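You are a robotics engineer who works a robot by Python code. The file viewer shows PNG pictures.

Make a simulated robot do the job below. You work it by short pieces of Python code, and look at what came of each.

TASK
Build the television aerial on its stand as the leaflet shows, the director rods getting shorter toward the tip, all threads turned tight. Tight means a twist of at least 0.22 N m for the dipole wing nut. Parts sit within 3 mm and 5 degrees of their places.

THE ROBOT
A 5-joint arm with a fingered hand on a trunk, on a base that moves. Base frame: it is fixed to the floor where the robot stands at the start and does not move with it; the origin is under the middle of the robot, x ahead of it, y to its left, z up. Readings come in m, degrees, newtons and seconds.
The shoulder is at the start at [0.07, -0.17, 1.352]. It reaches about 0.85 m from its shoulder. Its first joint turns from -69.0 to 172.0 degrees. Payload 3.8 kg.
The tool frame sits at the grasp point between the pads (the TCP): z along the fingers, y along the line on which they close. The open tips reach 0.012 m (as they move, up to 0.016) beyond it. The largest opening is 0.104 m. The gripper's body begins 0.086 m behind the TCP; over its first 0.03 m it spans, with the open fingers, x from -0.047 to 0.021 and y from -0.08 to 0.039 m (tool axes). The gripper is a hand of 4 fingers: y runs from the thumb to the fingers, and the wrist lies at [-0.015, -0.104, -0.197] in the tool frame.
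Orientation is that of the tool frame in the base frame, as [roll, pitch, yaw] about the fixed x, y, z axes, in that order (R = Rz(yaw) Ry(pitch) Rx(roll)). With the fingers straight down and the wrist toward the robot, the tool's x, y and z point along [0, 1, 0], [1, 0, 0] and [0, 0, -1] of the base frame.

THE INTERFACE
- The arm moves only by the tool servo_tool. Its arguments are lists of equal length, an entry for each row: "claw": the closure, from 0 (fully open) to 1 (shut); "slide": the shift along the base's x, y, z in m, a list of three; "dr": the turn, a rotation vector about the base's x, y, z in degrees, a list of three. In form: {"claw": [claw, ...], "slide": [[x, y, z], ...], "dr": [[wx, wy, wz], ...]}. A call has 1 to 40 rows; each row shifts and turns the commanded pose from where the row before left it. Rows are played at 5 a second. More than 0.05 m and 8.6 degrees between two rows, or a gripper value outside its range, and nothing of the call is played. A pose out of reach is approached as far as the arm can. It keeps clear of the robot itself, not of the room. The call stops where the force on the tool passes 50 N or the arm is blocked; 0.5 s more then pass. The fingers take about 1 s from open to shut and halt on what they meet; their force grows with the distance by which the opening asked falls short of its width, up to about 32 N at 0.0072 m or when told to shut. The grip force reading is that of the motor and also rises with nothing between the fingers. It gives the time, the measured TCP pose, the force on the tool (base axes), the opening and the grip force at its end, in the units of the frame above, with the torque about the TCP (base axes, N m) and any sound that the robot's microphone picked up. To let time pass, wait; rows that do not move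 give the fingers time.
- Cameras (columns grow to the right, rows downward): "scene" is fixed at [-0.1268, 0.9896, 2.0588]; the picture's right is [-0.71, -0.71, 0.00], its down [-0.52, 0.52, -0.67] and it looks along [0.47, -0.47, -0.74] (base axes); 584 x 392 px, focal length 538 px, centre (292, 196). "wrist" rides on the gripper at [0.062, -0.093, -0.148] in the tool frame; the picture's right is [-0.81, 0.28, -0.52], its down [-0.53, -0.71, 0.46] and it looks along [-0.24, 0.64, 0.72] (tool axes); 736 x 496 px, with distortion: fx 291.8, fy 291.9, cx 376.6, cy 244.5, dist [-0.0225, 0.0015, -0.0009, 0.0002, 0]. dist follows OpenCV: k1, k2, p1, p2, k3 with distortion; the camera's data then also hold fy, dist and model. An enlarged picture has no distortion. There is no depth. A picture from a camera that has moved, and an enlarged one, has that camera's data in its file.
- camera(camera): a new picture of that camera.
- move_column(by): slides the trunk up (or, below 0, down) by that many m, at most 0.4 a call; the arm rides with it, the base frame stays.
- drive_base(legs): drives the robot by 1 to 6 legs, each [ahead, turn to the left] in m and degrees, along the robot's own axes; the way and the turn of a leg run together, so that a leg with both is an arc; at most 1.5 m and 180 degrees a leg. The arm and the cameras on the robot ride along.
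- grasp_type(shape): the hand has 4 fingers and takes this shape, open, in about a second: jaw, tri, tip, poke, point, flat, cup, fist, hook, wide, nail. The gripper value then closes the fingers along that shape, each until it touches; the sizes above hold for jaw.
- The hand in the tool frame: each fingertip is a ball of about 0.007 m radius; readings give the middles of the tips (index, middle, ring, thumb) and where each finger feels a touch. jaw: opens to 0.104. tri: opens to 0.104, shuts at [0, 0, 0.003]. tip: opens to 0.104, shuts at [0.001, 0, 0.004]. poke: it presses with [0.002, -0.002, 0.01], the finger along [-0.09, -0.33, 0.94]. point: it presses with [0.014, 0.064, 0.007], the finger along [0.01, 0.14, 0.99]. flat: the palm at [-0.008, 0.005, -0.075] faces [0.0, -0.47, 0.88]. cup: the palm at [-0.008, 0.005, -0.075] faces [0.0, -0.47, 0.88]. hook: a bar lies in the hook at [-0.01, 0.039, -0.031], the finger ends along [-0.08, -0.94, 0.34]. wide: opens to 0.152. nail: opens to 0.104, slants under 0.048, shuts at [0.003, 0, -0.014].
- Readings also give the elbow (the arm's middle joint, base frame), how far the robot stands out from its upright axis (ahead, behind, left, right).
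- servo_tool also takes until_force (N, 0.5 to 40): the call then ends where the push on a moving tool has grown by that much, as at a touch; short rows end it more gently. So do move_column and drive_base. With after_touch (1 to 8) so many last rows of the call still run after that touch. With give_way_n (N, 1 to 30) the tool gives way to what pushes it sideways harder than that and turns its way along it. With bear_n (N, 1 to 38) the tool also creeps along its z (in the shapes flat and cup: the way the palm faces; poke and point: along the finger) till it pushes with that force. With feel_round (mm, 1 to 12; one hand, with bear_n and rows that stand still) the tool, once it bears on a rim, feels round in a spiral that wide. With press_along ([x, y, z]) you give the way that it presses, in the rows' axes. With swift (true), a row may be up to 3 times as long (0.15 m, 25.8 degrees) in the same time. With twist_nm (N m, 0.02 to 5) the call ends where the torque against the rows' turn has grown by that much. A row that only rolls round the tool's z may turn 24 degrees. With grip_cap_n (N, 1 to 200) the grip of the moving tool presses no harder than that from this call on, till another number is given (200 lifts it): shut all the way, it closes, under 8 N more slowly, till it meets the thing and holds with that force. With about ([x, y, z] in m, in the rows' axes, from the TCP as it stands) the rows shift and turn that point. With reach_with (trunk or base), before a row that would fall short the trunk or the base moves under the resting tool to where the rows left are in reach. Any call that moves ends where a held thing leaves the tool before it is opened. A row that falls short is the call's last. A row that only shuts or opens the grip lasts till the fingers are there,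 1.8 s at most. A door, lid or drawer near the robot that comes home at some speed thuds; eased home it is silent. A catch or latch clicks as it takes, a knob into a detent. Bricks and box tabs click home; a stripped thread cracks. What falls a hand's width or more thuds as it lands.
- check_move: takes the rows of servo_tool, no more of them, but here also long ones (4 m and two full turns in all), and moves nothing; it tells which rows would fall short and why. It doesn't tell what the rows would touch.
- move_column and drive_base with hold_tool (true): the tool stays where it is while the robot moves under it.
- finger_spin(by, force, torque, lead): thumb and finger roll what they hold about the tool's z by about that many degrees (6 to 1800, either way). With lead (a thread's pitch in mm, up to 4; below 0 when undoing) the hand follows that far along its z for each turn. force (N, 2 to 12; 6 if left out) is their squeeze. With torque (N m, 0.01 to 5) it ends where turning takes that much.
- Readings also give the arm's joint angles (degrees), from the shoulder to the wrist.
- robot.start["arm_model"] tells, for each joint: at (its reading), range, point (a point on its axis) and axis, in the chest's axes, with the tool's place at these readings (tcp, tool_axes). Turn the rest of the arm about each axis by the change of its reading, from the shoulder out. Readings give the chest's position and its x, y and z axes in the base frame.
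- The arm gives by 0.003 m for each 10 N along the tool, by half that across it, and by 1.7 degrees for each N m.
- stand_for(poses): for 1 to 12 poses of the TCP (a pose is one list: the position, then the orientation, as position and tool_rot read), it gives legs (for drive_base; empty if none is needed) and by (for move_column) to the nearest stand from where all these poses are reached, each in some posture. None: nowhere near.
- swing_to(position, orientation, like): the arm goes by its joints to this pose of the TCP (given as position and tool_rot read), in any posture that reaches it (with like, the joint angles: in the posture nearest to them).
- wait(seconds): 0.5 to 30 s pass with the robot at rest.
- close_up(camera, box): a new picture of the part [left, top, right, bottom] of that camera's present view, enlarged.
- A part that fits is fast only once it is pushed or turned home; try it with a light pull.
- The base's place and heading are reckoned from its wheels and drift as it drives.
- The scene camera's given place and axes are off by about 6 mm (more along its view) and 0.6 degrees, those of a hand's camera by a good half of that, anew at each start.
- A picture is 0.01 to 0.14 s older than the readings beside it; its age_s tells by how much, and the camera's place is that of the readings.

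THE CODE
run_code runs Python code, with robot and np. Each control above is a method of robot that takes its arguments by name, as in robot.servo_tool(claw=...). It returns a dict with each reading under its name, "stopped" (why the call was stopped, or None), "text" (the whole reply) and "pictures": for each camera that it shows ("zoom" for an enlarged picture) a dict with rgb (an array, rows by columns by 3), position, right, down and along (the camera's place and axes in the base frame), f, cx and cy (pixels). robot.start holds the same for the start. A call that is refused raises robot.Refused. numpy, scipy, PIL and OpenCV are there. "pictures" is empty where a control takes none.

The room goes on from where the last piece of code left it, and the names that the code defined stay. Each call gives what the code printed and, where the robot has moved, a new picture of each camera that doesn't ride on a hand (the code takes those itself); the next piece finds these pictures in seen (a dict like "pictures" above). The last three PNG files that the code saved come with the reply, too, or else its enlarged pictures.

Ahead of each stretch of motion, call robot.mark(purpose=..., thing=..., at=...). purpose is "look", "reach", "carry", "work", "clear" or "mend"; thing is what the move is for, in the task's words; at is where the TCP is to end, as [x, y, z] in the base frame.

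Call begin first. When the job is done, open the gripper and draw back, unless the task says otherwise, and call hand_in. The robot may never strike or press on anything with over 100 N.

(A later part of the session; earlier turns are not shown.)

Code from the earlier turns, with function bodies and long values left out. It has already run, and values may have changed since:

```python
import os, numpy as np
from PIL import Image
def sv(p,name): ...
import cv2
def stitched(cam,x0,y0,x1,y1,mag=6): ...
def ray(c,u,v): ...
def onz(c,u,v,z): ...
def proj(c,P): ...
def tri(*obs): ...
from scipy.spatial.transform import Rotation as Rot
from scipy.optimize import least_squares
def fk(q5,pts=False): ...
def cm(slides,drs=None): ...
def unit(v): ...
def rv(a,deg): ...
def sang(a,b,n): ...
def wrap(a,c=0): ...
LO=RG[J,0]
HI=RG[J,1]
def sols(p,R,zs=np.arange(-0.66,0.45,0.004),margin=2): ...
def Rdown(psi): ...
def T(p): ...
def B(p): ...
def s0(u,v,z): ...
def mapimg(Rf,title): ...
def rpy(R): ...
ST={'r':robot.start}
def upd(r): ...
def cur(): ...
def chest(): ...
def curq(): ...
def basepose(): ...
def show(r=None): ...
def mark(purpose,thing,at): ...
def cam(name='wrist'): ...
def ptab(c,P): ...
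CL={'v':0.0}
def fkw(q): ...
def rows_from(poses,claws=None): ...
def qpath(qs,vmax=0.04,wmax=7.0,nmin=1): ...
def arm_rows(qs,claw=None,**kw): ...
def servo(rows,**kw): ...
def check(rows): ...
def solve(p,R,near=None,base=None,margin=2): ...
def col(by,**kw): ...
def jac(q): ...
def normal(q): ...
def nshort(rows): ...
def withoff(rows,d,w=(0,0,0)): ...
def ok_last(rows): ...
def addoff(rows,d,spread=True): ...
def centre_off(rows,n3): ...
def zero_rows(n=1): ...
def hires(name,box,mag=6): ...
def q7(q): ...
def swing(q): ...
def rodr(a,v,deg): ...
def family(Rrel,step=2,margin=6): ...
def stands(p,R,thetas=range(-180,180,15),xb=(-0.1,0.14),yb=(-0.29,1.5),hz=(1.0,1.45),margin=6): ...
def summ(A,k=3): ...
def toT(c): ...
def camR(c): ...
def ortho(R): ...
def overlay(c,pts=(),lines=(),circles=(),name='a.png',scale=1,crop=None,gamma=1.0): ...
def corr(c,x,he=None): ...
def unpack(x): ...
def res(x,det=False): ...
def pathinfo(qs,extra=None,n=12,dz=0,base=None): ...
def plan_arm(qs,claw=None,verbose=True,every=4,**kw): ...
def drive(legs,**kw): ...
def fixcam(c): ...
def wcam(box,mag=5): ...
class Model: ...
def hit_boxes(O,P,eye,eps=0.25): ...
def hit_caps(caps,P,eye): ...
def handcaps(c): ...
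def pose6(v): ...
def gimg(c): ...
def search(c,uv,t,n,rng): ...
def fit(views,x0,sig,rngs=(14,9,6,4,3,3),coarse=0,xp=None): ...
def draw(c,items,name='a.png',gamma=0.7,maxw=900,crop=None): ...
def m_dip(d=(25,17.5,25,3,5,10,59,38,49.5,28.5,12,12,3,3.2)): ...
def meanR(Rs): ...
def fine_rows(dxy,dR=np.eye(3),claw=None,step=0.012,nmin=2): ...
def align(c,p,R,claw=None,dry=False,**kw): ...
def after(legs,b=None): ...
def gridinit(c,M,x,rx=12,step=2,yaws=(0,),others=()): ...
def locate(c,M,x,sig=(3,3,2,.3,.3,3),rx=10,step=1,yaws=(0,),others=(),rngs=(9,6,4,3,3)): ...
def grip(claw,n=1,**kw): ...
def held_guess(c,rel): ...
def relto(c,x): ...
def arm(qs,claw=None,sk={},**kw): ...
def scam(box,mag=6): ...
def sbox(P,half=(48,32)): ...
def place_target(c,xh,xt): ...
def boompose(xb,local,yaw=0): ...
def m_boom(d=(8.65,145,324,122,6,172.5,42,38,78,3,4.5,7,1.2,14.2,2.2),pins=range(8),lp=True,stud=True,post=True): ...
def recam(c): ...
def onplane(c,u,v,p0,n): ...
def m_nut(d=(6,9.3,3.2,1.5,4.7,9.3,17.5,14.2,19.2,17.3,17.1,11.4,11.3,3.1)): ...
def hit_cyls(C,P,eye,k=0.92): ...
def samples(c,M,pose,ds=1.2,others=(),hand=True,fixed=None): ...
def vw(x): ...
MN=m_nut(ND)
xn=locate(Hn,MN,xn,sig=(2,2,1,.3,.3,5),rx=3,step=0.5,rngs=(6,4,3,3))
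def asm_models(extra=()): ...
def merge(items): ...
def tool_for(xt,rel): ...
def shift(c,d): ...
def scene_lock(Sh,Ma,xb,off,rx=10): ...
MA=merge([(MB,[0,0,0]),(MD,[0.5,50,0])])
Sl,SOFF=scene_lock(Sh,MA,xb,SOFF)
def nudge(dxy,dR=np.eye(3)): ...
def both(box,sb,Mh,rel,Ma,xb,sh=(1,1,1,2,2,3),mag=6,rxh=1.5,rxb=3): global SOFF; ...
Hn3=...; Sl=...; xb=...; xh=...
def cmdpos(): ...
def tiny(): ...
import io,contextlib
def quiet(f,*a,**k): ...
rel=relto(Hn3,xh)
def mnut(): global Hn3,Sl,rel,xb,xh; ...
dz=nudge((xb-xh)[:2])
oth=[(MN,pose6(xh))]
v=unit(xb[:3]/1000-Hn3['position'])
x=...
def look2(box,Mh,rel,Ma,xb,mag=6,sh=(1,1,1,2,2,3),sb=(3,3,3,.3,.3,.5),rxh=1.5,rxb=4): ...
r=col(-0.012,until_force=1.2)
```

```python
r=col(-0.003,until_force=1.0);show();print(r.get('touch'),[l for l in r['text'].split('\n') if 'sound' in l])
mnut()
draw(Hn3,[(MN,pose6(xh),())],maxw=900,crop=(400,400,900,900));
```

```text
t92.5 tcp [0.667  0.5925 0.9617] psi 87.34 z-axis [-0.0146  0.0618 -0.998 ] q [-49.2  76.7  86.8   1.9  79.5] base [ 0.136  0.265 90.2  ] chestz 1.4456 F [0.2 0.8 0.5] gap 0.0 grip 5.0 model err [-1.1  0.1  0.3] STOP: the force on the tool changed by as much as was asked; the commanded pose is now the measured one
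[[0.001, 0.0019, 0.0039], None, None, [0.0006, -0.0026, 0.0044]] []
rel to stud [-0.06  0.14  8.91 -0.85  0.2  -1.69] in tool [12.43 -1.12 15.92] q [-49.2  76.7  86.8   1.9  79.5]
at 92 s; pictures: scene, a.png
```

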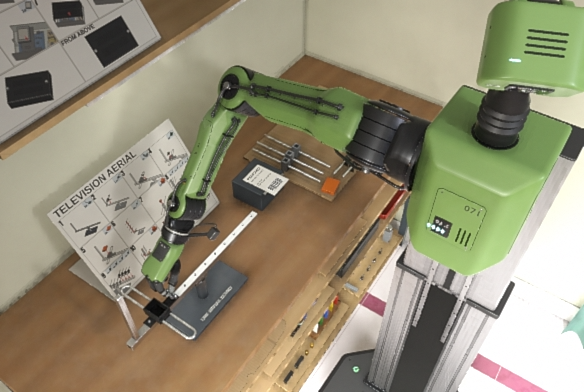

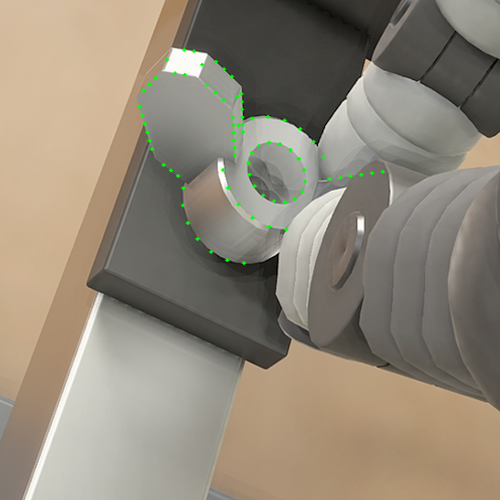

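```python
mark('work','wing nut',[0.655,0.592,0.962])
grip(0.86,n=2);col(0.03)
r=upd(robot.grasp_type(shape='poke'));CL['v']=0.0;show();print(r['fingertips'])
def handcaps(c):
    if c.get('reading') is None: return []
    p,R=c['tool'] if 'tool' in c else c['tcp'];t=np.array(c['reading']['fingertips']);L=[]
    if c['reading']['shape']=='poke': L=[(t[0],t[0]+[0.005,0.02,-0.05],0.0105)]
    else:
        for k,x in enumerate((0.012,-0.01,-0.03)):
            if t[k][2]<-0.03: continue
            m=t[k]+[0,0.45*(0.065-t[k][1])*0.5,-0.022];L+=[(t[k],m,0.0095),(m,np.array([x,0.045,-0.06]),0.012)]
        th=t[3];m=th+[0,-0.010,-0.014];L+=[(th,m,0.011),(m,np.array([0,-0.035+0.25*th[1],-0.045]),0.0135),(np.array([0,-0.035+0.25*th[1],-0.045]),np.array([0,-0.03,-0.085]),0.02)]
    return [(p+R@a,p+R@b,r) for a,b,r in L]
def nutstate(yaws=(0,),z0=None):
    global Hn3,Sl,xb,xn,SOFF
    Hn3=wcam([240,200,420,450],6);x0=np.r_[xb[:2],xb[2]+(xn[2]-xb[2] if z0 is None else z0),0,0,xn[5]];h=x0[2]-xb[2]
    xb=quiet(locate,Hn3,MA,xb,sig=(3,3,3,.3,.3,.5),rx=4,step=0.7,others=[(MN,pose6(x0))],rngs=(12,9,7,5,4,3,3))
    Sl,SOFF=quiet(scene_lock,scam([120,265,217,330]),MA,xb,SOFF,rx=4)
    best=[]
    for yw in yaws:
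        for dh in (0,-1.2):
            x0=np.r_[xb[:2],xb[2]+h+dh,0,0,xn[5]+yw]
            sc=0
            for c in (Hn3,Sl):
                key,uv,t,n=samples(c,MN,pose6(x0));off,w=search(c,uv,t,n,4);sc+=np.mean(w*np.exp(-(off/2.5)**2)) if len(w) else 0
            best.append((sc,yw,dh))
    sc,yw,dh=max(best);x0=np.r_[xb[:2],xb[2]+h+dh,0,0,xn[5]+yw]
    xn,sd,info=fit(lambda x:[(c,MN,pose6(x),[(MA,pose6(xb))]) for c in (Hn3,Sl)],x0,(.3,.3,2,1,1,6),rngs=(6,4,3,2))
    print('nut rel',(xn-xb).round(2),info,'boom',xb.round(1))
    u=proj(Hn3,xn[:3]/1000+[0,0,0.008]);a=draw(Hn3,[(MN,pose6(xn),())],name=None,maxw=3000,crop=(u[0]-250,u[1]-250,u[0]+250,u[1]+200))
    u=proj(Sl,xn[:3]/1000+[0,0,0.008]);b=cv2.resize(Sl['rgb'][int(u[1]-80):int(u[1]+70),int(u[0]-80):int(u[0]+70)],(450,450),interpolation=cv2.INTER_CUBIC)
    Image.fromarray(np.hstack([cv2.resize(a,(500,450)),b])).save('a.png')
xn=xh.copy();nutstate(yaws=(-6,0,6))
```

```text
t96.5 tcp [0.6667 0.5904 0.993 ] psi 87.34 z-axis [-0.0146  0.0618 -0.998 ] q [-49.2  76.6  86.8   1.8  79.4] base [ 0.136  0.265 90.2  ] chestz 1.4773 F [ 0.9 -0.3 -0.5] gap 0.0 grip 0.0 model err [0.2 0.8 0.3] STOP: None
[[0.0012, 0.0044, 0.0042], [-0.0085, -0.0028, -0.0419], [-0.0241, -0.006, -0.0498], [0.0111, 0.0014, -0.039]]
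nut rel [ 0.06  0.13  8.86 -0.38 -0.02 -2.23] n 273 inl 0.94 med 0.39px boom [654.9 593.  937.5   0.1   0.1   1.3]
at 96 s; pictures: scene, a.png
```

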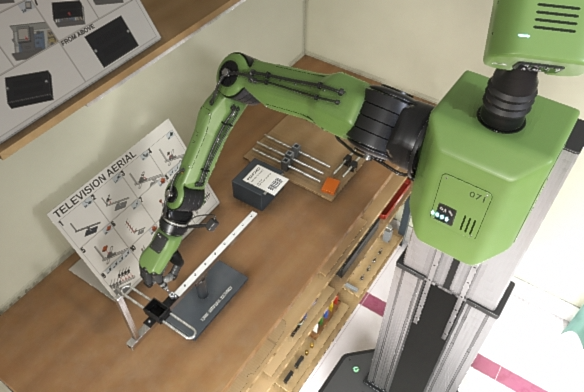

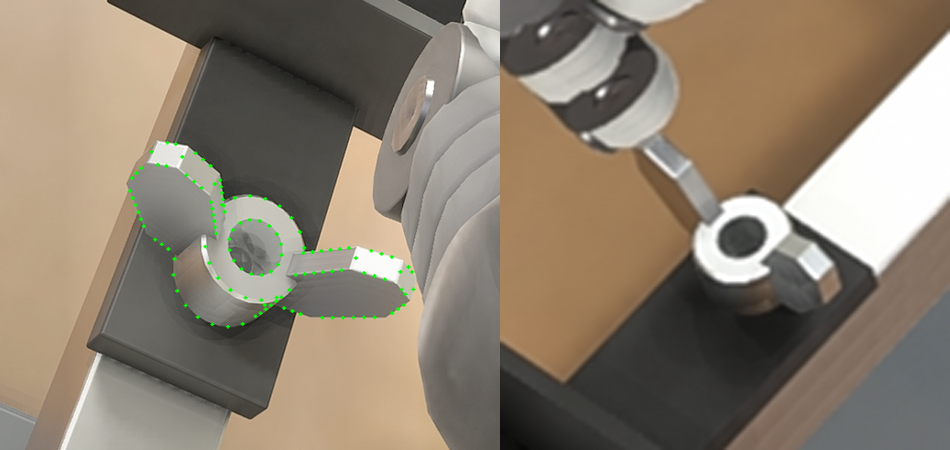

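```python
def ik_point(P,tip,Rref,q0,wr=(1,1,1)):
    def rs(q):
        p,R=fkw(q);return np.r_[(p+R@tip-P)*1000*10,np.degrees(Rot.from_matrix(R@Rref.T).as_rotvec())*np.array(wr)]
    return least_squares(rs,q0,bounds=(LO,HI)).x
def centred_rows(Q,claws=None,every=4):
    rows=rows_from([fkw(q) for q in Q],claws);n=len(Q)-1;info=[]
    n3=normal(Q[0])[0][:3];o=centre_off(zero_rows(),n3);info.append(o)
    if o and abs(o[0])>0.5: rows=addoff(rows,n3*o[0]/1000,False)
    return rows,info
TIP=np.array([0.0015,0.004,0.004])
def ballnow(c): p,R=c['tool'];return p+R@TIP
def orbit_pts(c0,angs,r,zs):
    return [np.array([c0[0]+r*np.cos(np.radians(a)),c0[1]+r*np.sin(np.radians(a)),z]) for a,z in zip(angs,zs)]
p0,R0=fkw(curq());OFF=(p0+R0@TIP)-ballnow(Hn3);print('fk-cam',OFF*1000)
c0=xb[:3]/1000+OFF;zb=c0[2]+0.0228
start=orbit_pts(c0,[-90],0.0155,[zb])[0]
qs0=ik_point(start,TIP,rv([1,0,0],16)@Rdown(90),curq());Rc=fkw(qs0)[1];print(qs0,Rc[:,2])
b0_=p0+R0@TIP
appr=[np.r_[b0_[:2]+(start[:2]-b0_[:2])*min(1,s*1.6),b0_[2]+(start[2]-b0_[2])*s**1.3] for s in np.linspace(0,1,7)[1:]]
angs=np.arange(-110,-146-360,-22);pts=orbit_pts(c0,angs,0.0155,np.linspace(zb,zb-0.001,len(angs)))
Q=[curq()]
for k,P_ in enumerate(appr): Q.append(ik_point(P_,TIP,Rot.from_rotvec(Rot.from_matrix(Rc@R0.T).as_rotvec()*(k+1)/6).as_matrix()@R0,Q[-1]))
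for P_ in pts: Q.append(ik_point(P_,TIP,Rc,Q[-1]))
print([np.degrees(Rot.from_matrix(fkw(q)[1]@Rc.T).magnitude()).round(1) for q in Q])
rows,info=centred_rows(Q);print(info,len(rows['claw']),check(rows),angs[-1])
u=[ballnow(Hn3)];im=overlay(Sl,pts=u,circles=[(u[0],0.007)],name=None,scale=2,crop=np.r_[proj(Sl,u[0])-90,proj(Sl,u[0])+90]);Image.fromarray(im).save('a.png')
```

```text
fk-cam [-0.2126 -1.177   0.6268]
[-42.6858  63.4125  77.4153  17.4852  63.8787] [-0.0682  0.2142 -0.9744]
[np.float64(11.0), np.float64(9.7), np.float64(8.2), np.float64(6.6), np.float64(4.7), np.float64(2.3), np.float64(0.0), np.float64(0.2), np.float64(0.1), np.float64(0.5), np.float64(1.5), np.float64(2.5), np.float64(3.6), np.float64(4.5), np.float64(5.2), np.float64(5.5), np.float64(5.4), np.float64(5.0), np.float64(4.3), np.float64(3.3), np.float64(2.2), np.float64(1.2), np.float64(0.4), np.float64(0.0), np.float64(0.0)]
[(0.0, 3.1875)] 24 every row is in reach -484
at 96 s; pictures: scene, a.png
```

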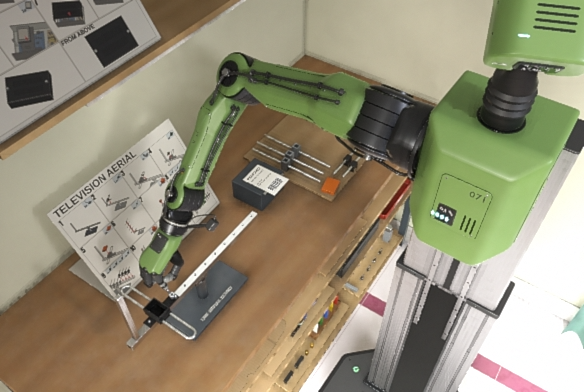

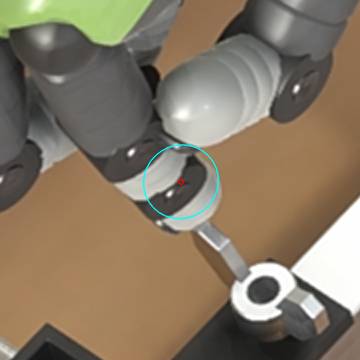

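```python
tp=cmdpos();p,R=Hn3['tool'];print((tp-p)@R*1000)
Sx=scam([120,255,217,320]);Sl,SOFF=scene_lock(Sx,MA,xb,SOFF,rx=4)
tips=[p+R@np.array(t) for t in ST['r']['fingertips']]
u=proj(Sl,tips[0]);im=overlay(Sl,pts=tips,circles=[(tips[0],0.007),(tips[3],0.007)],name=None,scale=4,crop=np.r_[u-[70,80],u+[90,70]],gamma=.8);Image.fromarray(im).save('a.png')
Hx=wcam([330,220,450,340],6);overlay(Hx,pts=tips,circles=[(tips[0],0.007),(tips[3],0.007)],name='b.png',gamma=.8);
```

```text
[[  2.9151   2.7566   4.0785]
 [ -7.929   -4.2979 -41.8778]
 [-23.9609  -8.2606 -49.9046]
 [ 12.0042  -0.246  -38.7905]]
scene lock [ 0.01 -0.03  0.    0.    0.   -0.56] n 1074 inl 0.95 med 0.42px
at 96 s; pictures: scene, a.png, b.png
```

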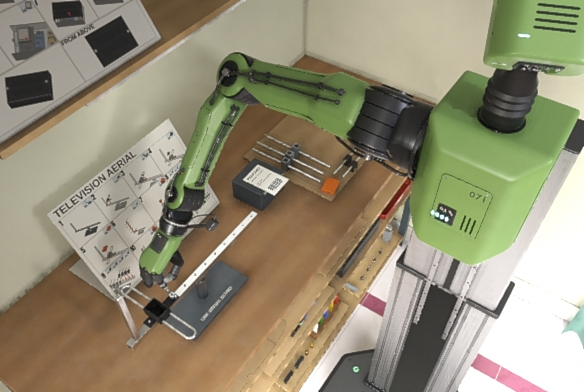

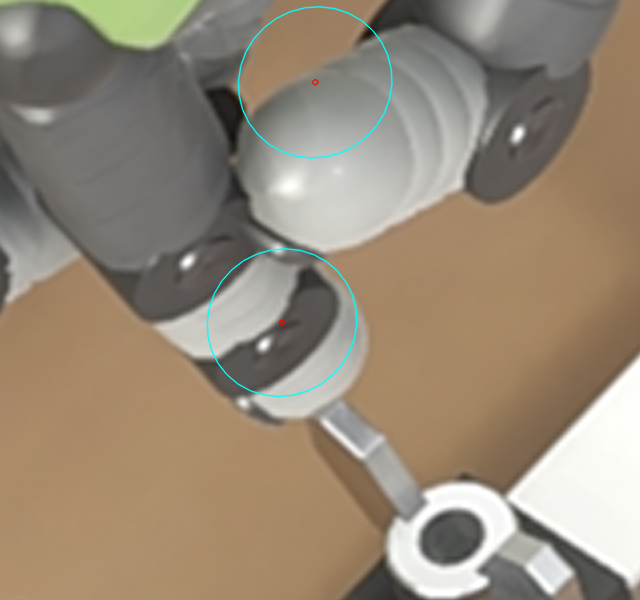

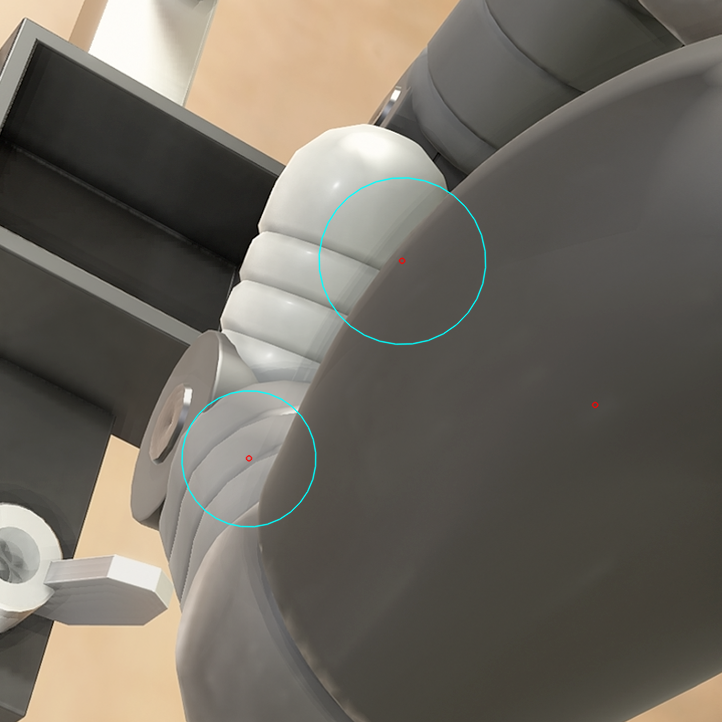

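```python
r=upd(robot.wait(seconds=0.5));print(r['fingertips']);show()
tips=[p+R@np.array(t) for t in r['fingertips']]
im=overlay(Sl,pts=tips,circles=[(tips[0],0.007),(tips[3],0.007)],name=None,scale=3,crop=np.r_[u-[70,80],u+[90,70]],gamma=.8);Image.fromarray(im).save('a.png')
```

```text
[[0.0022, 0.0005, 0.0028], [-0.0088, -0.0025, -0.0478], [-0.0253, -0.0068, -0.0544], [0.0062, -0.004, -0.0407]]
t97.0 tcp [0.6668 0.5905 0.993 ] psi 87.34 z-axis [-0.0146  0.0618 -0.998 ] q [-49.2  76.6  86.8   1.8  79.5] base [ 0.136  0.265 90.2  ] chestz 1.4773 F [ 0.6 -0.6  0.2] gap 0.0 grip 0.0 model err [0.  0.8 0.3] STOP: None
at 97 s; pictures: scene, a.png
```

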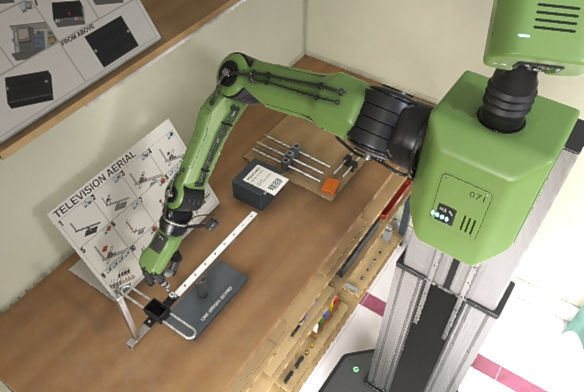

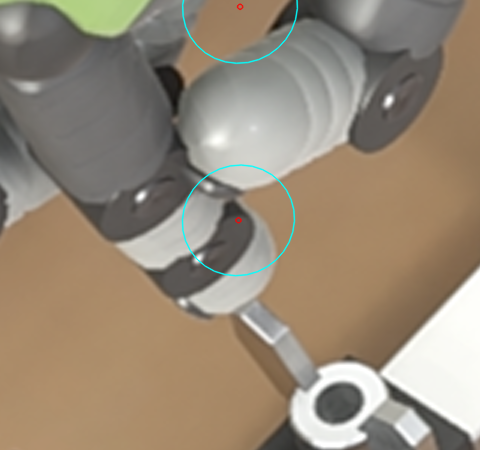

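```python
TIP=np.array([0.0025,0.0003,0.0033])
p0,R0=fkw(curq());OFF=p0-Hn3['tool'][0]
c0=xb[:3]/1000+OFF;zb=c0[2]+0.0226
start=orbit_pts(c0,[-90],0.0153,[zb])[0]
qs0=ik_point(start,TIP,rv([1,0,0],16)@Rdown(90),curq());Rc=fkw(qs0)[1]
b0_=p0+R0@TIP
appr=[np.r_[b0_[:2]+(start[:2]-b0_[:2])*min(1,s*1.6),b0_[2]+(start[2]-b0_[2])*s**1.3] for s in np.linspace(0,1,7)[1:]]
angs=np.arange(-112.5,-146-360,-22.5);pts=orbit_pts(c0,angs,0.0153,np.linspace(zb,zb-0.001,len(angs)))
Q=[curq()]
for k,P_ in enumerate(appr): Q.append(ik_point(P_,TIP,Rot.from_rotvec(Rot.from_matrix(Rc@R0.T).as_rotvec()*(k+1)/6).as_matrix()@R0,Q[-1]))
for P_ in pts: Q.append(ik_point(P_,TIP,Rc,Q[-1]))
rows,info=centred_rows(Q);print(info,len(rows['claw']),check(rows),angs[-1])
def extras(r): 
    ex=[l for l in r['text'].split('\n') if l.startswith(('sound','out of reach','touch','ft_torque','heard'))];print(ex)
r=servo(rows,until_force=5);show();extras(r)
def ballrel():
    p,R=cur();d=(p+R@TIP-c0)*1000;print('ball rel: r %.1f ang %.0f z %.1f'%(np.hypot(*d[:2]),np.degrees(np.arctan2(d[1],d[0])),d[2]))
ballrel()
nutstate(yaws=range(-80,100,10))
```

```text
[(0.0, 3.1875)] 24 every row is in reach -495.0
t102.8 tcp [0.6675 0.5799 0.9626] psi 91.61 z-axis [-0.0426  0.2354 -0.971 ] q [-40.8  62.4  75.8  17.1  62.8] base [ 0.136  0.265 90.2  ] chestz 1.4770 F [-1.   0.5  0.8] gap 0.0 grip 0.1 model err [-0.7 -1.9  0.1] STOP: stopped in row 22: the force on the tool changed by as much as was asked; the commanded pose now lies on the row's line, as far along as the tool got
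['ft_torque: [0.0, 0.0, -0.03]']
ball rel: r 15.1 ang -47 z 21.4
nut rel [ 0.03  0.1   7.92  0.16 -0.31 88.47] n 260 inl 0.93 med 0.52px boom [655.3 594.9 936.2   0.1   0.3   1.4]
at 103 s; pictures: scene, a.png
```

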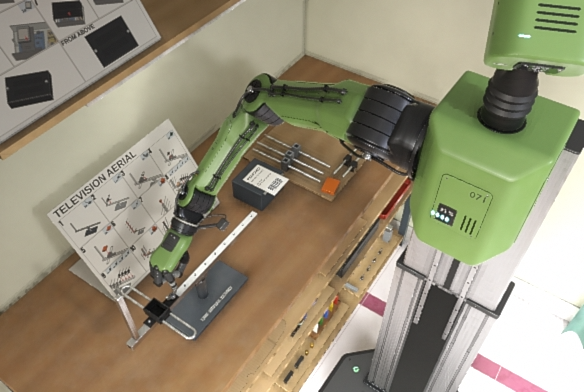

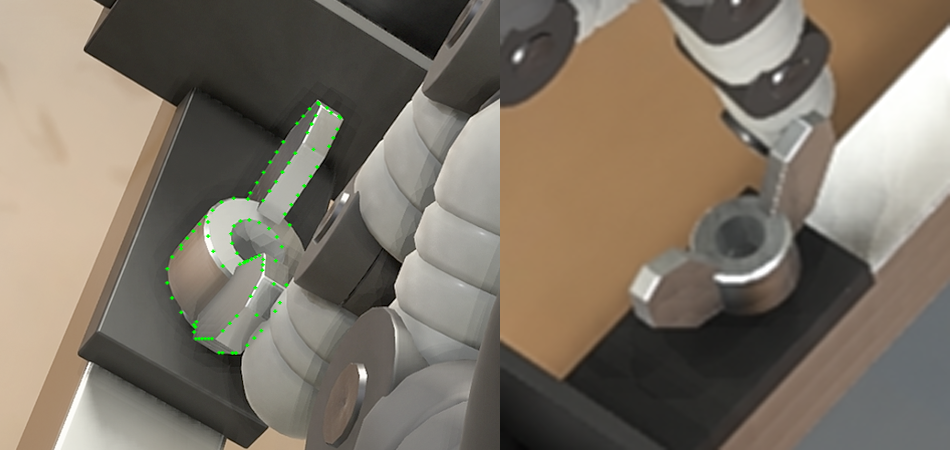

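```python
print('stand in scene frame',xb[:3]-SOFF)
def crank(a0,a1,z0,z1,r=0.0158,da=22.5,dy=-0.0015,**kw):
    n=int(np.ceil(abs(a1-a0)/da));angs=np.linspace(a0,a1,n+1)[1:]
    pts=orbit_pts(c0+[0,dy,0],angs,r,c0[2]+np.linspace(z0,z1,n)/1000)
    Q=[curq()]
    for P_ in pts: Q.append(ik_point(P_,TIP,Rc,Q[-1]))
    rows,info=centred_rows(Q);print(info,len(rows['claw']),check(rows))
    r=servo(rows,**kw);show();extras(r);ballrel();return r
r=crank(-47,-47-630,22.3,20.6,until_force=5)
nutstate(yaws=range(-80,100,10),z0=6.5);print('stand in scene frame',xb[:3]-SOFF)
```

```text
stand in scene frame [661.6699 593.8654 938.1836]
[(-0.1875, 3.75)] 28 every row is in reach
t104.1 tcp [0.6575 0.5744 0.9631] psi 92.24 z-axis [-0.0605  0.2188 -0.9739] q [-42.1  63.1  77.4  16.9  63.6] base [ 0.136  0.265 90.2  ] chestz 1.4770 F [-0.2  0.2 -0.3] gap 0.0 grip 0.1 model err [0.1 0.8 0.4] STOP: stopped in row 4: the force on the tool changed by as much as was asked; the commanded pose now lies on the row's line, as far along as the tool got
['ft_torque: [0.03, 0.0, -0.03]']
ball rel: r 16.6 ang -89 z 22.0
nut rel [ 0.02  0.05  7.77 -0.47 -0.13 40.27] n 174 inl 0.96 med 0.39px boom [655.5 593.4 936.5   0.2   0.3   1.3]
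stand in scene frame [661.5457 594.0402 938.451 ]
at 104 s; pictures: scene, a.png
```

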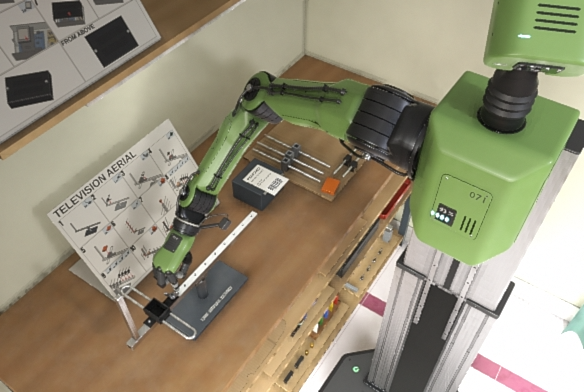

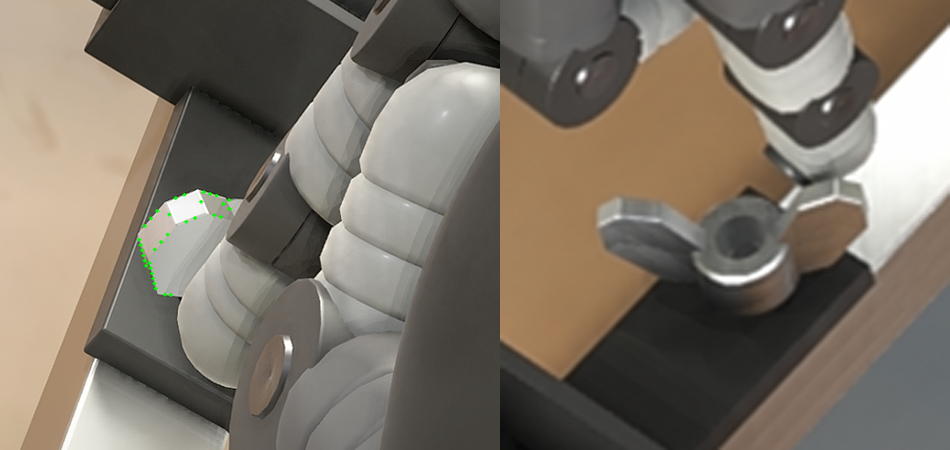

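```python
r=crank(-89,-89-450,22.0,21.0,r=0.0162,until_force=9)
nutstate(yaws=range(-80,100,10),z0=6.5);print('stand in scene frame',xb[:3]-SOFF)
```

```text
[(-0.1875, 3.75)] 20 every row is in reach
t109.5 tcp [0.6407 0.5872 0.9606] psi 91.42 z-axis [-0.0474  0.2421 -0.9691] q [-40.5  61.   80.6  12.3  61.7] base [ 0.136  0.265 90.2  ] chestz 1.4763 F [ 0.  -1.4  0.4] gap 0.0 grip 0.1 model err [ 0.4  1.1 -0.5] STOP: None
['ft_torque: [-0.02, -0.04, 0.02]', 'touch: [[-0.0017, 0.0043, 0.0024], -, -, -]']
ball rel: r 17.1 ang -167 z 19.5
nut rel [ -0.02  -0.22   6.78  -0.13   0.27 -29.96] n 40 inl 0.90 med 0.90px boom [655.2 587.3 939.3   0.3  -0.    1.4]
stand in scene frame [660.0142 592.0689 941.2763]
at 110 s; pictures: scene, a.png
```

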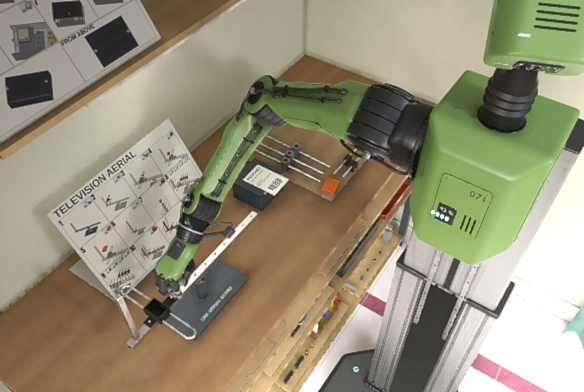

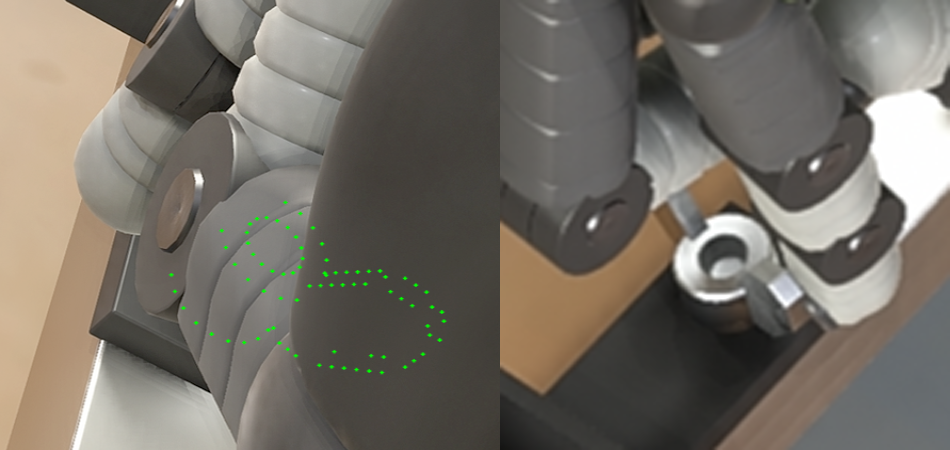

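```python
xbS=np.array([661.6,594.0,938.3,0,0,0.78])
def nutS(yaw0,z0,yaws=range(-30,31,10)):
    global xbS
    c=scam([120,255,217,320]);x,sd,info=fit(lambda x:[(c,MA,pose6(x),())],xbS,(3,3,0,0,0,1),rngs=(6,4,3,2));print('stand',x.round(2),info)
    best=[]
    for yw in yaws:
        x0=np.r_[x[:2],x[2]+z0,0,0,yaw0+yw];key,uv,t,n=samples(c,MN,pose6(x0),hand=False);off,w=search(c,uv,t,n,3);best.append((np.mean(w*np.exp(-(off/1.5)**2)),yw))
    x0=np.r_[x[:2],x[2]+z0,0,0,yaw0+max(best)[1]]
    y,sd,info=fit(lambda y:[(c,MN,pose6(y),())],x0,(0,0,2,0,0,6),rngs=(3,2,2));print('nut z %.2f yaw %.1f'%(y[2]-x[2],y[5]),info)
    u=proj(c,y[:3]/1000+[0,0,0.008]);cr=(int(u[0]-80),int(u[1]-80),int(u[0]+70),int(u[1]+70))
    big=dict(c);big.update(rgb=cv2.resize(c['rgb'],None,fx=3,fy=3,interpolation=cv2.INTER_CUBIC),f=c['f']*3,cx=c['cx']*3+1,cy=c['cy']*3+1,reading=None)
    a=draw(big,[(MN,pose6(y),())],name=None,maxw=5000,crop=np.array(cr)*3,gamma=1);Image.fromarray(np.hstack([a,big['rgb'][cr[1]*3:cr[3]*3,cr[0]*3:cr[2]*3]])).save('a.png');return y
_hc=handcaps
def handcaps(c): return [] if c.get('name')=='scene' else _hc(c)
y=nutS(-20,6.3)
def crank2(angs,zs,r=0.016,dy=-0.0015,**kw):
    Q=[curq()]
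    for P_ in orbit_pts(c0+[0,dy,0],angs,r,c0[2]+np.array(zs)/1000): Q.append(ik_point(P_,TIP,Rc,Q[-1]))
    rows,info=centred_rows(Q);print(info,len(rows['claw']),check(rows))
    r=servo(rows,**kw);show();extras(r);ballrel();return r
angs=np.r_[np.arange(-200,-400,-22),np.arange(-404,-570,-7)]
r=crank2(angs,np.linspace(21,20.3,len(angs)),until_force=8)
y=nutS(0,5.2,yaws=range(-90,90,10))
```

```text
stand [661.65 593.91 938.3    0.     0.     0.62] n 1028 inl 0.91 med 0.44px
nut z 6.98 yaw -8.9 n 135 inl 0.90 med 0.58px
[(-0.1875, 3.75)] 34 every row is in reach
t117.3 tcp [0.6444 0.5965 0.9641] psi 91.03 z-axis [-0.0298  0.2531 -0.967 ] q [-39.2  60.6  80.7  11.2  61. ] base [ 0.136  0.265 90.2  ] chestz 1.4788 F [-0.6 -0.8  0.2] gap 0.0 grip 0.1 model err [-1.8 -1.3  0.9] STOP: None
['ft_torque: [0.03, -0.02, -0.02]', 'touch: [[-0.005, 0.0073, 0.004], -, -, -]']
ball rel: r 14.1 ang 156 z 22.9
stand [661.62 593.93 938.3    0.     0.     0.63] n 1026 inl 0.93 med 0.40px
nut z 4.73 yaw 11.0 n 84 inl 0.75 med 0.83px
at 117 s; pictures: scene, a.png
```

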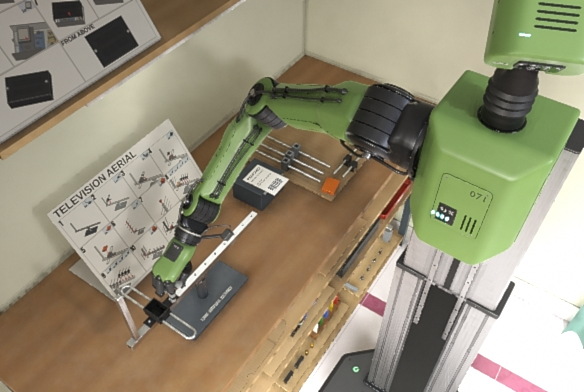

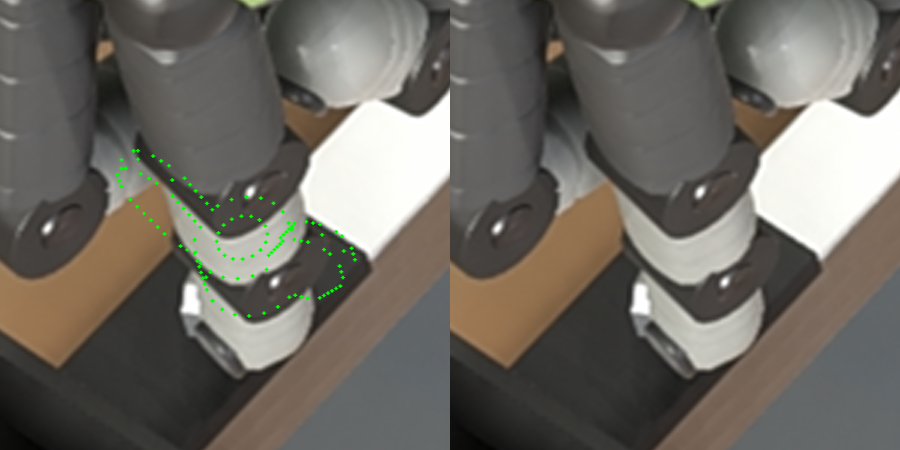

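```python
angs=np.r_[np.arange(132,0,-22),np.arange(12,-200,-7)]
r=crank2(angs,np.linspace(20.0,19.6,len(angs)),until_force=8)
y=nutS(0,5.2,yaws=range(-90,90,10))
```

```text
[(-0.9375, 3.75)] 37 every row is in reach
t125.5 tcp [0.6422 0.597  0.9592] psi 91.06 z-axis [-0.0211  0.2601 -0.9654] q [-38.8  59.7  80.5  11.   59.9] base [ 0.136  0.265 90.2  ] chestz 1.4765 F [-0.5 -2.2  0.1] gap 0.0 grip 0.1 model err [0.9 0.  0.2] STOP: None
['ft_torque: [-0.02, -0.02, 0.0]', 'touch: [[-0.0039, 0.0084, 0.0044], -, -, -]']
ball rel: r 16.2 ang 158 z 18.0
stand [661.6  593.93 938.3    0.     0.     0.63] n 996 inl 0.93 med 0.41px
nut z 5.19 yaw 10.4 n 106 inl 0.72 med 0.90px
at 126 s; pictures: scene, a.png
```

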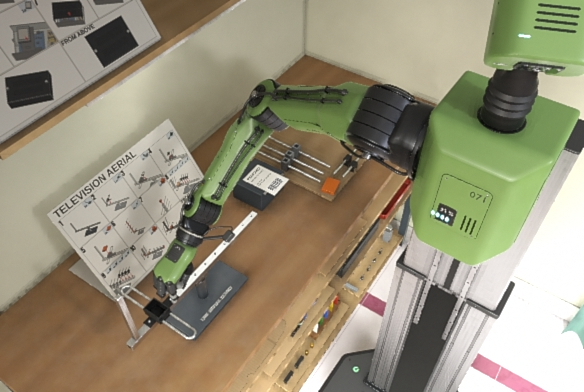

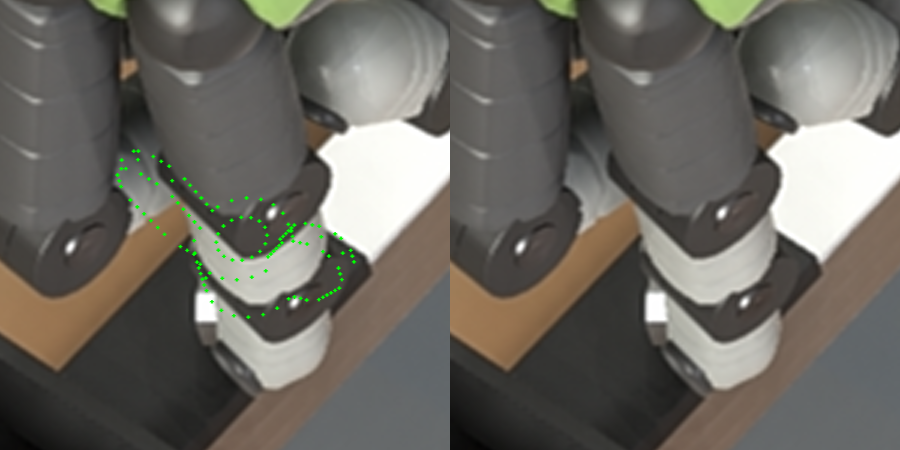

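```python
angs=np.arange(150,-30,-7)
r=crank2(angs,np.linspace(20.0,20.0,len(angs)),until_force=7)
xb=np.array([655.3,594.,936.8,0.1,0.2,1.35]);xn=np.r_[xb[:2],xb[2]+5,0,0,0]
nutstate(yaws=range(-80,100,10),z0=5.5)
```

```text
[(-0.1875, 3.75)] 26 every row is in reach
t131.2 tcp [0.6723 0.5843 0.9608] psi 90.84 z-axis [-0.0289  0.2498 -0.9679] q [-39.2  61.6  74.4  17.4  62.1] base [ 0.136  0.265 90.2  ] chestz 1.4773 F [0.4 7.3 0.6] gap 0.0 grip 0.2 model err [1.4 0.8 2.1] STOP: None
['ft_torque: [-0.01, -0.02, -0.06]', 'touch: [[0.0035, 0.0025, 0.0009], -, -, -]']
ball rel: r 16.4 ang -23 z 19.6
nut rel [  0.01   0.06   4.83  -0.26  -0.22 -26.85] n 255 inl 0.92 med 0.50px boom [656.1 592.  936.5   0.1   0.3   1.2]
at 131 s; pictures: scene, a.png
```

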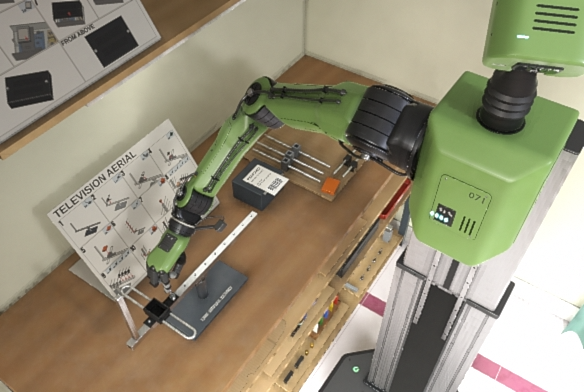

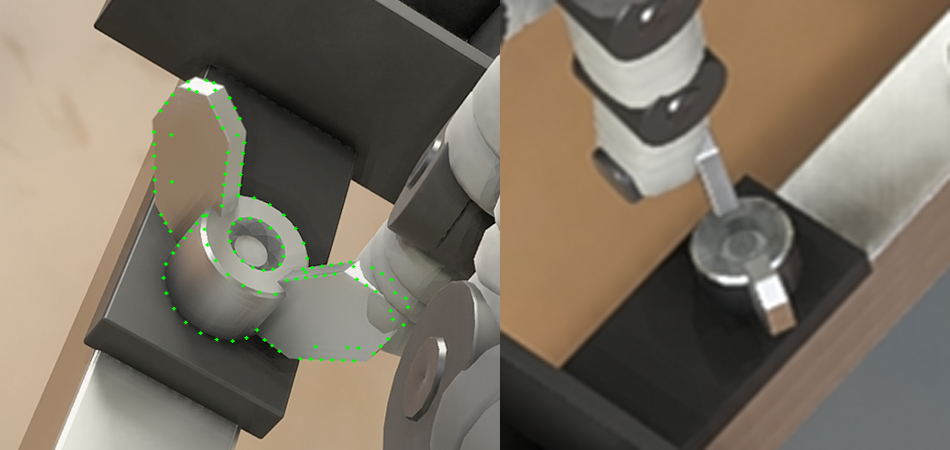

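```python
pn=np.array([0.656,0.592,0.9365+0.005+0.0165])
for th,xb_,yb in ((90,0.136,0.15),(90,0.136,0.12),(90,0.136,0.10),(80,0.13,0.2),(70,0.125,0.25),(60,0.12,0.33),(60,0.12,0.28)):
    print(th,xb_,yb)
    for psi in (8,-5,-20):
        s=[s for s in solve(pn,Rdown(psi),base=(xb_,yb,th),near=np.array([10,35,70,-70,75])) ]
        if s:
            n=normal(s[0][1])[0];print('   ',psi,round(s[0][0],3),s[0][1].round(0),'nz %.2f tilt %.1f yaw %.1f'%(n[2],np.hypot(n[3],n[4]),n[5]))
```

```text
90 0.136 0.15
    8 1.451 [  7.  37.  80. -81.  79.] nz 0.54 tilt 9.0 yaw 2.1
    -5 1.401 [ 12.  38.  84. -96.  87.] nz 0.41 tilt 8.3 yaw 1.6
90 0.136 0.12
    8 1.409 [ 13.  37.  80. -86.  76.] nz 0.44 tilt 8.6 yaw 2.4
    -5 1.324 [  21.   39.   87. -106.   81.] nz 0.22 tilt 7.7 yaw 2.1
90 0.136 0.1
    8 1.371 [ 18.  37.  81. -91.  73.] nz 0.36 tilt 8.3 yaw 2.6
80 0.13 0.2
    8 1.353 [ 11.  35.  99. -98.  69.] nz 0.35 tilt 7.9 yaw 2.6
70 0.125 0.25
60 0.12 0.33
60 0.12 0.28
at 131 s; pictures: none, as the robot has not moved
```

```python
def Rinterp(R0,R1,s): return Rot.from_rotvec(Rot.from_matrix(R1@R0.T).as_rotvec()*s).as_matrix()@R0
def cart_path(P,Rs,tip=np.zeros(3),wr=(1,1,1)):
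    Q=[curq()]
    for p_,R_ in zip(P,Rs): Q.append(ik_point(np.array(p_),tip,R_,Q[-1],wr))
    return Q
p0,R0=fkw(curq());b=p0+R0@TIP
P_=[b+[0.002,0.007,0.0],b+[0.002,0.009,0.012],b+[0.0,0.008,0.028],b+[-0.002,0.006,0.042]]
Q=cart_path(P_,[Rinterp(R0,Rdown(90),s) for s in (0.1,0.4,0.7,1)],TIP)
pathinfo(Q,n=3)
qB=solve(pn,Rdown(8),base=(0.136,0.13,90.2),near=np.array([10,35,70,-70,75]))[0];print(qB)
for via in ([-20,58,92,-45,78],[-20,64,92,-42,78]):
    pathinfo([Q[-1],via,qB[1]],base=(0.136,0.13,90.2),n=9);print()
```

```text
q[-39.  62.  74.  17.  62.] tcp [0.674 0.585 0.963] tilt 15 psi 91 handmin 0.941
q[-45.  71.  83.   7.  71.] tcp [0.676 0.594 0.985] tilt 8 psi 90 handmin 0.969
q[-54.  85.  86.   5.  85.] tcp [0.672 0.592 1.005] tilt 2 psi 91 handmin 0.993
(np.float64(1.428206210405071), array([ 10.8744,  36.7065,  79.6592, -83.6939,  77.2589]), array([ 0.1504, -0.3723, -0.2616]))
q[-54.  85.  86.   5.  85.] tcp [0.672 0.454 1.006] tilt 2 psi 91 handmin 0.994
q[-47.  79.  87.  -6.  84.] tcp [0.695 0.484 1.013] tilt 6 psi 81 handmin 0.998
q[-39.  73.  89. -18.  82.] tcp [0.711 0.507 1.02 ] tilt 12 psi 71 handmin 1.001
q[-31.  66.  90. -29.  80.] tcp [0.718 0.527 1.026] tilt 16 psi 61 handmin 1.004
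q[-23.  60.  91. -41.  79.] tcp [0.716 0.544 1.031] tilt 17 psi 51 handmin 1.007
q[-15.  54.  90. -52.  78.] tcp [0.719 0.555 1.029] tilt 16 psi 38 handmin 1.006
q[ -6.  48.  86. -62.  78.] tcp [0.717 0.562 1.02 ] tilt 13 psi 26 handmin 1.000
q[  2.  43.  83. -73.  77.] tcp [0.695 0.574 1.011] tilt 7 psi 16 handmin 0.995
q[ 11.  37.  80. -84.  77.] tcp [0.656 0.592 1.007] tilt nan psi 8 handmin 0.996

q[-54.  85.  86.   5.  85.] tcp [0.672 0.454 1.006] tilt 2 psi 91 handmin 0.994
q[-46.  80.  87.  -6.  84.] tcp [0.696 0.493 1.021] tilt 7 psi 82 handmin 1.005
q[-38.  75.  89. -18.  82.] tcp [0.715 0.525 1.038] tilt 14 psi 73 handmin 1.018
q[-29.  70.  90. -29.  80.] tcp [0.728 0.551 1.056] tilt 19 psi 63 handmin 1.032
q[-21.  64.  92. -41.  78.] tcp [0.733 0.573 1.073] tilt 21 psi 53 handmin 1.047
q[-13.  58.  89. -52.  78.] tcp [0.743 0.571 1.062] tilt 20 psi 39 handmin 1.037
q[ -5.  51.  86. -62.  78.] tcp [0.735 0.571 1.042] tilt 15 psi 26 handmin 1.020
q[  3.  44.  83. -73.  77.] tcp [0.705 0.578 1.022] tilt 8 psi 16 handmin 1.004
q[ 11.  37.  80. -84.  77.] tcp [0.656 0.592 1.007] tilt nan psi 8 handmin 0.996
at 131 s; pictures: none, as the robot has not moved
```

```python
rows,info=centred_rows(Q);print(info,check(rows));r=servo(rows);extras(r);show()
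drive([[-0.135,0]])
r=upd(robot.grasp_type(shape='tip'));CL['v']=0.0
qB=solve(pn,Rdown(8),near=np.array([10,35,70,-70,75]))[0];print(qB)
ok=arm([[-20,58,92,-45,78],qB[1]],claw=0.8);show();print(ST['r']['fingertips'])
W9=cam();sv(W9,'a.png')
```

```text
[(-0.1875, 3.75)] every row is in reach
['ft_torque: [-0.02, 0.0, 0.01]']
t132.9 tcp [0.6686 0.5893 1.0045] psi 90.53 z-axis [-0.0189 -0.0298 -0.9994] q [-54.7  84.9  86.5   4.4  85.5] base [ 0.136  0.265 90.2  ] chestz 1.4776 F [-0.1 -0.2  0.2] gap 0.0 grip 0.0 model err [ 0.8 -0.2 -0. ] STOP: None
(np.float64(1.4376174841289282), array([  9.8717,  36.7433,  78.8275, -82.3141,  78.2304]), array([ 0.1458, -0.3724, -0.2628]))
rows 16 centre [(-0.2, 3.0), (-0.2, 3.4), (0.0, 11.8), (-0.2, 11.6), (0.2, 10.5)] short 0
t139.3 tcp [0.6557 0.5927 0.9971] psi 7.90 z-axis [-0.001  -0.0054 -1.    ] q [  9.9  36.7  79.1 -82.9  78.2] base [ 0.136  0.132 90.8  ] chestz 1.4769 F [-0.1  0.   0.6] gap 0.0239 grip 5.8 model err [-1.2 -1.3  0.8] STOP: None
[[-0.0007, 0.0155, 0.0026], [-0.0081, -0.0037, -0.0477], [-0.0253, -0.0078, -0.0562], [0.0007, -0.0192, 0.0028]]
at 139 s; pictures: scene, a.png
```

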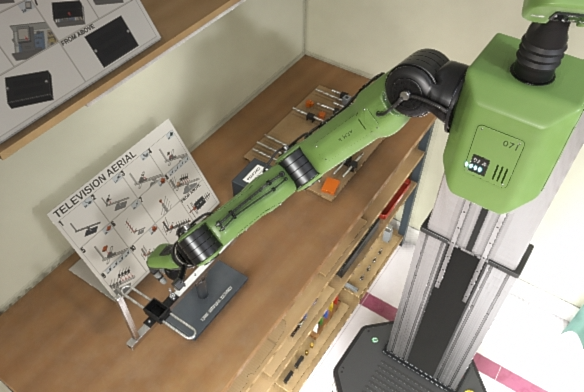

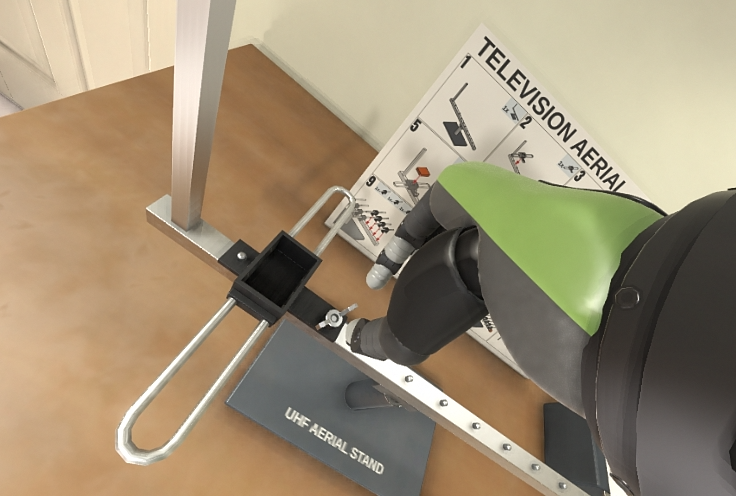

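```python
def nutW(rx=4,box=[150,190,440,400],yaws=(-6,0,6)):
    global Hn3,xb,xn
    Hn3=wcam(box,5);h=xn[2]-xb[2]
    xb=locate(Hn3,MA,xb,sig=(3,3,3,.3,.3,.7),rx=rx,step=1,rngs=(12,9,7,5,4,3,3))
    xn=locate(Hn3,MN,np.r_[xb[:2],xb[2]+h,0,0,xn[5]],sig=(.3,.3,1,1,1,6),rx=0.1,step=1,yaws=yaws,rngs=(7,5,4,3));print('nut rel',(xn-xb).round(2))
    u=proj(Hn3,xn[:3]/1000+[0,0,0.008]);draw(Hn3,[(MN,pose6(xn),())],maxw=600,crop=(u[0]-300,u[1]-280,u[0]+300,u[1]+220))
nutW(rx=10)
pn=np.array([xb[0],xb[1],xb[2]+4.83+12.5+3.3])/1000
mark('work','wing nut',pn)
togo=align(Hn3,pn,Rdown(xn[5]+33),claw=0.76);r=col(togo,until_force=3);show();extras(r);print(r['fingertips'])
nutW();print('tool rel',(Hn3['tool'][0]*1000-xb[:3]).round(1))
```

```text
fit [655.96 598.09 936.29   0.61  -0.13   1.48] sd [0.09 0.04 0.2  0.09 0.09 0.03] n 998 inl 0.79 med 0.78px
fit [655.91 598.1  941.21  -0.02   0.14 -26.94] sd [0.24 0.14 0.48 0.43 0.59 0.25] n 160 inl 0.86 med 0.50px
nut rel [ -0.06   0.01   4.91  -0.63   0.28 -28.42]
align d [ -0.7   5.5 -40.7] rot [ 0.21 -0.06 -1.71] dz 16.1 q [ 11.  37.  80. -86.  79.] rows 2 every row is in reach
t144.2 tcp [0.6549 0.5958 0.9559] psi 6.40 z-axis [-0. -0. -1.] q [ 11.2  37.   79.9 -85.3  78.7] base [ 0.136  0.132 90.8  ] chestz 1.4225 F [-0.1  0.6  0. ] gap 0.0226 grip 0.1 model err [2.  1.2 0.6] STOP: None
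['ft_torque: [-0.02, 0.0, 0.02]']
[[0.0002, 0.0193, 0.0037], [-0.0091, -0.0042, -0.0469], [-0.0255, -0.0062, -0.0544], [0.0003, -0.0199, 0.0035]]
fit [657.52 599.28 935.87   0.9   -0.32   1.78] sd [0.09 0.04 0.17 0.08 0.09 0.03] n 791 inl 0.76 med 0.90px
fit [657.36 599.15 940.84   0.43   0.05 -27.09] sd [0.25 0.15 0.4  0.42 0.56 0.2 ] n 147 inl 0.84 med 0.65px
nut rel [ -0.16  -0.13   4.97  -0.47   0.36 -28.88]
tool rel [ 1.  -1.4 19.8]
at 144 s; pictures: scene, a.png
```

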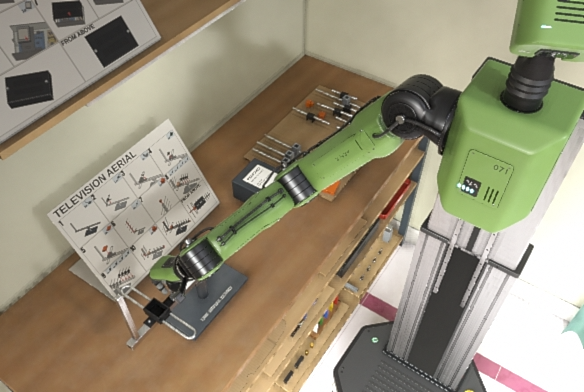

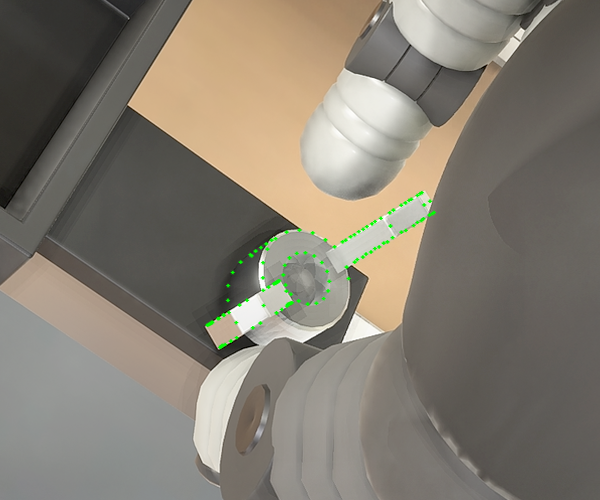

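```python
rows=zero_rows(4);rows['claw']=[0.82,0.86,0.9,0.9];r=servo(rows,grip_cap_n=14);show();extras(r);print(r['fingertips'])
nutW(yaws=(-20,-15,-10,-5,0))
```

```text
t145.7 tcp [0.6558 0.5956 0.9569] psi 6.50 z-axis [ 0.0015  0.0019 -1.    ] q [ 11.1  37.   80.  -85.4  78.7] base [ 0.136  0.132 90.8  ] chestz 1.4219 F [-0.7 -1.8  1.3] gap 0.0144 grip 7.6 model err [-0.6 -0.8 -0.8] STOP: None
['ft_torque: [-0.02, 0.03, 0.01]', 'touch: [[-0.0008, 0.0056, 0.0049], -, -, [0.0023, -0.0084, 0.0033]]']
[[0.0016, 0.0102, 0.003], [-0.0087, -0.0033, -0.0559], [-0.0249, -0.0064, -0.0621], [-0.0012, -0.0136, 0.0021]]
fit [656.72 598.   936.46   0.94  -0.29   1.85] sd [0.09 0.04 0.17 0.08 0.08 0.03] n 794 inl 0.75 med 0.87px
fit [656.57 597.78 941.63   0.25  -0.01 -27.06] sd [0.25 0.16 0.42 0.46 0.57 0.27] n 113 inl 0.84 med 0.76px
nut rel [ -0.15  -0.22   5.17  -0.69   0.29 -28.91]
at 146 s; pictures: scene, a.png
```

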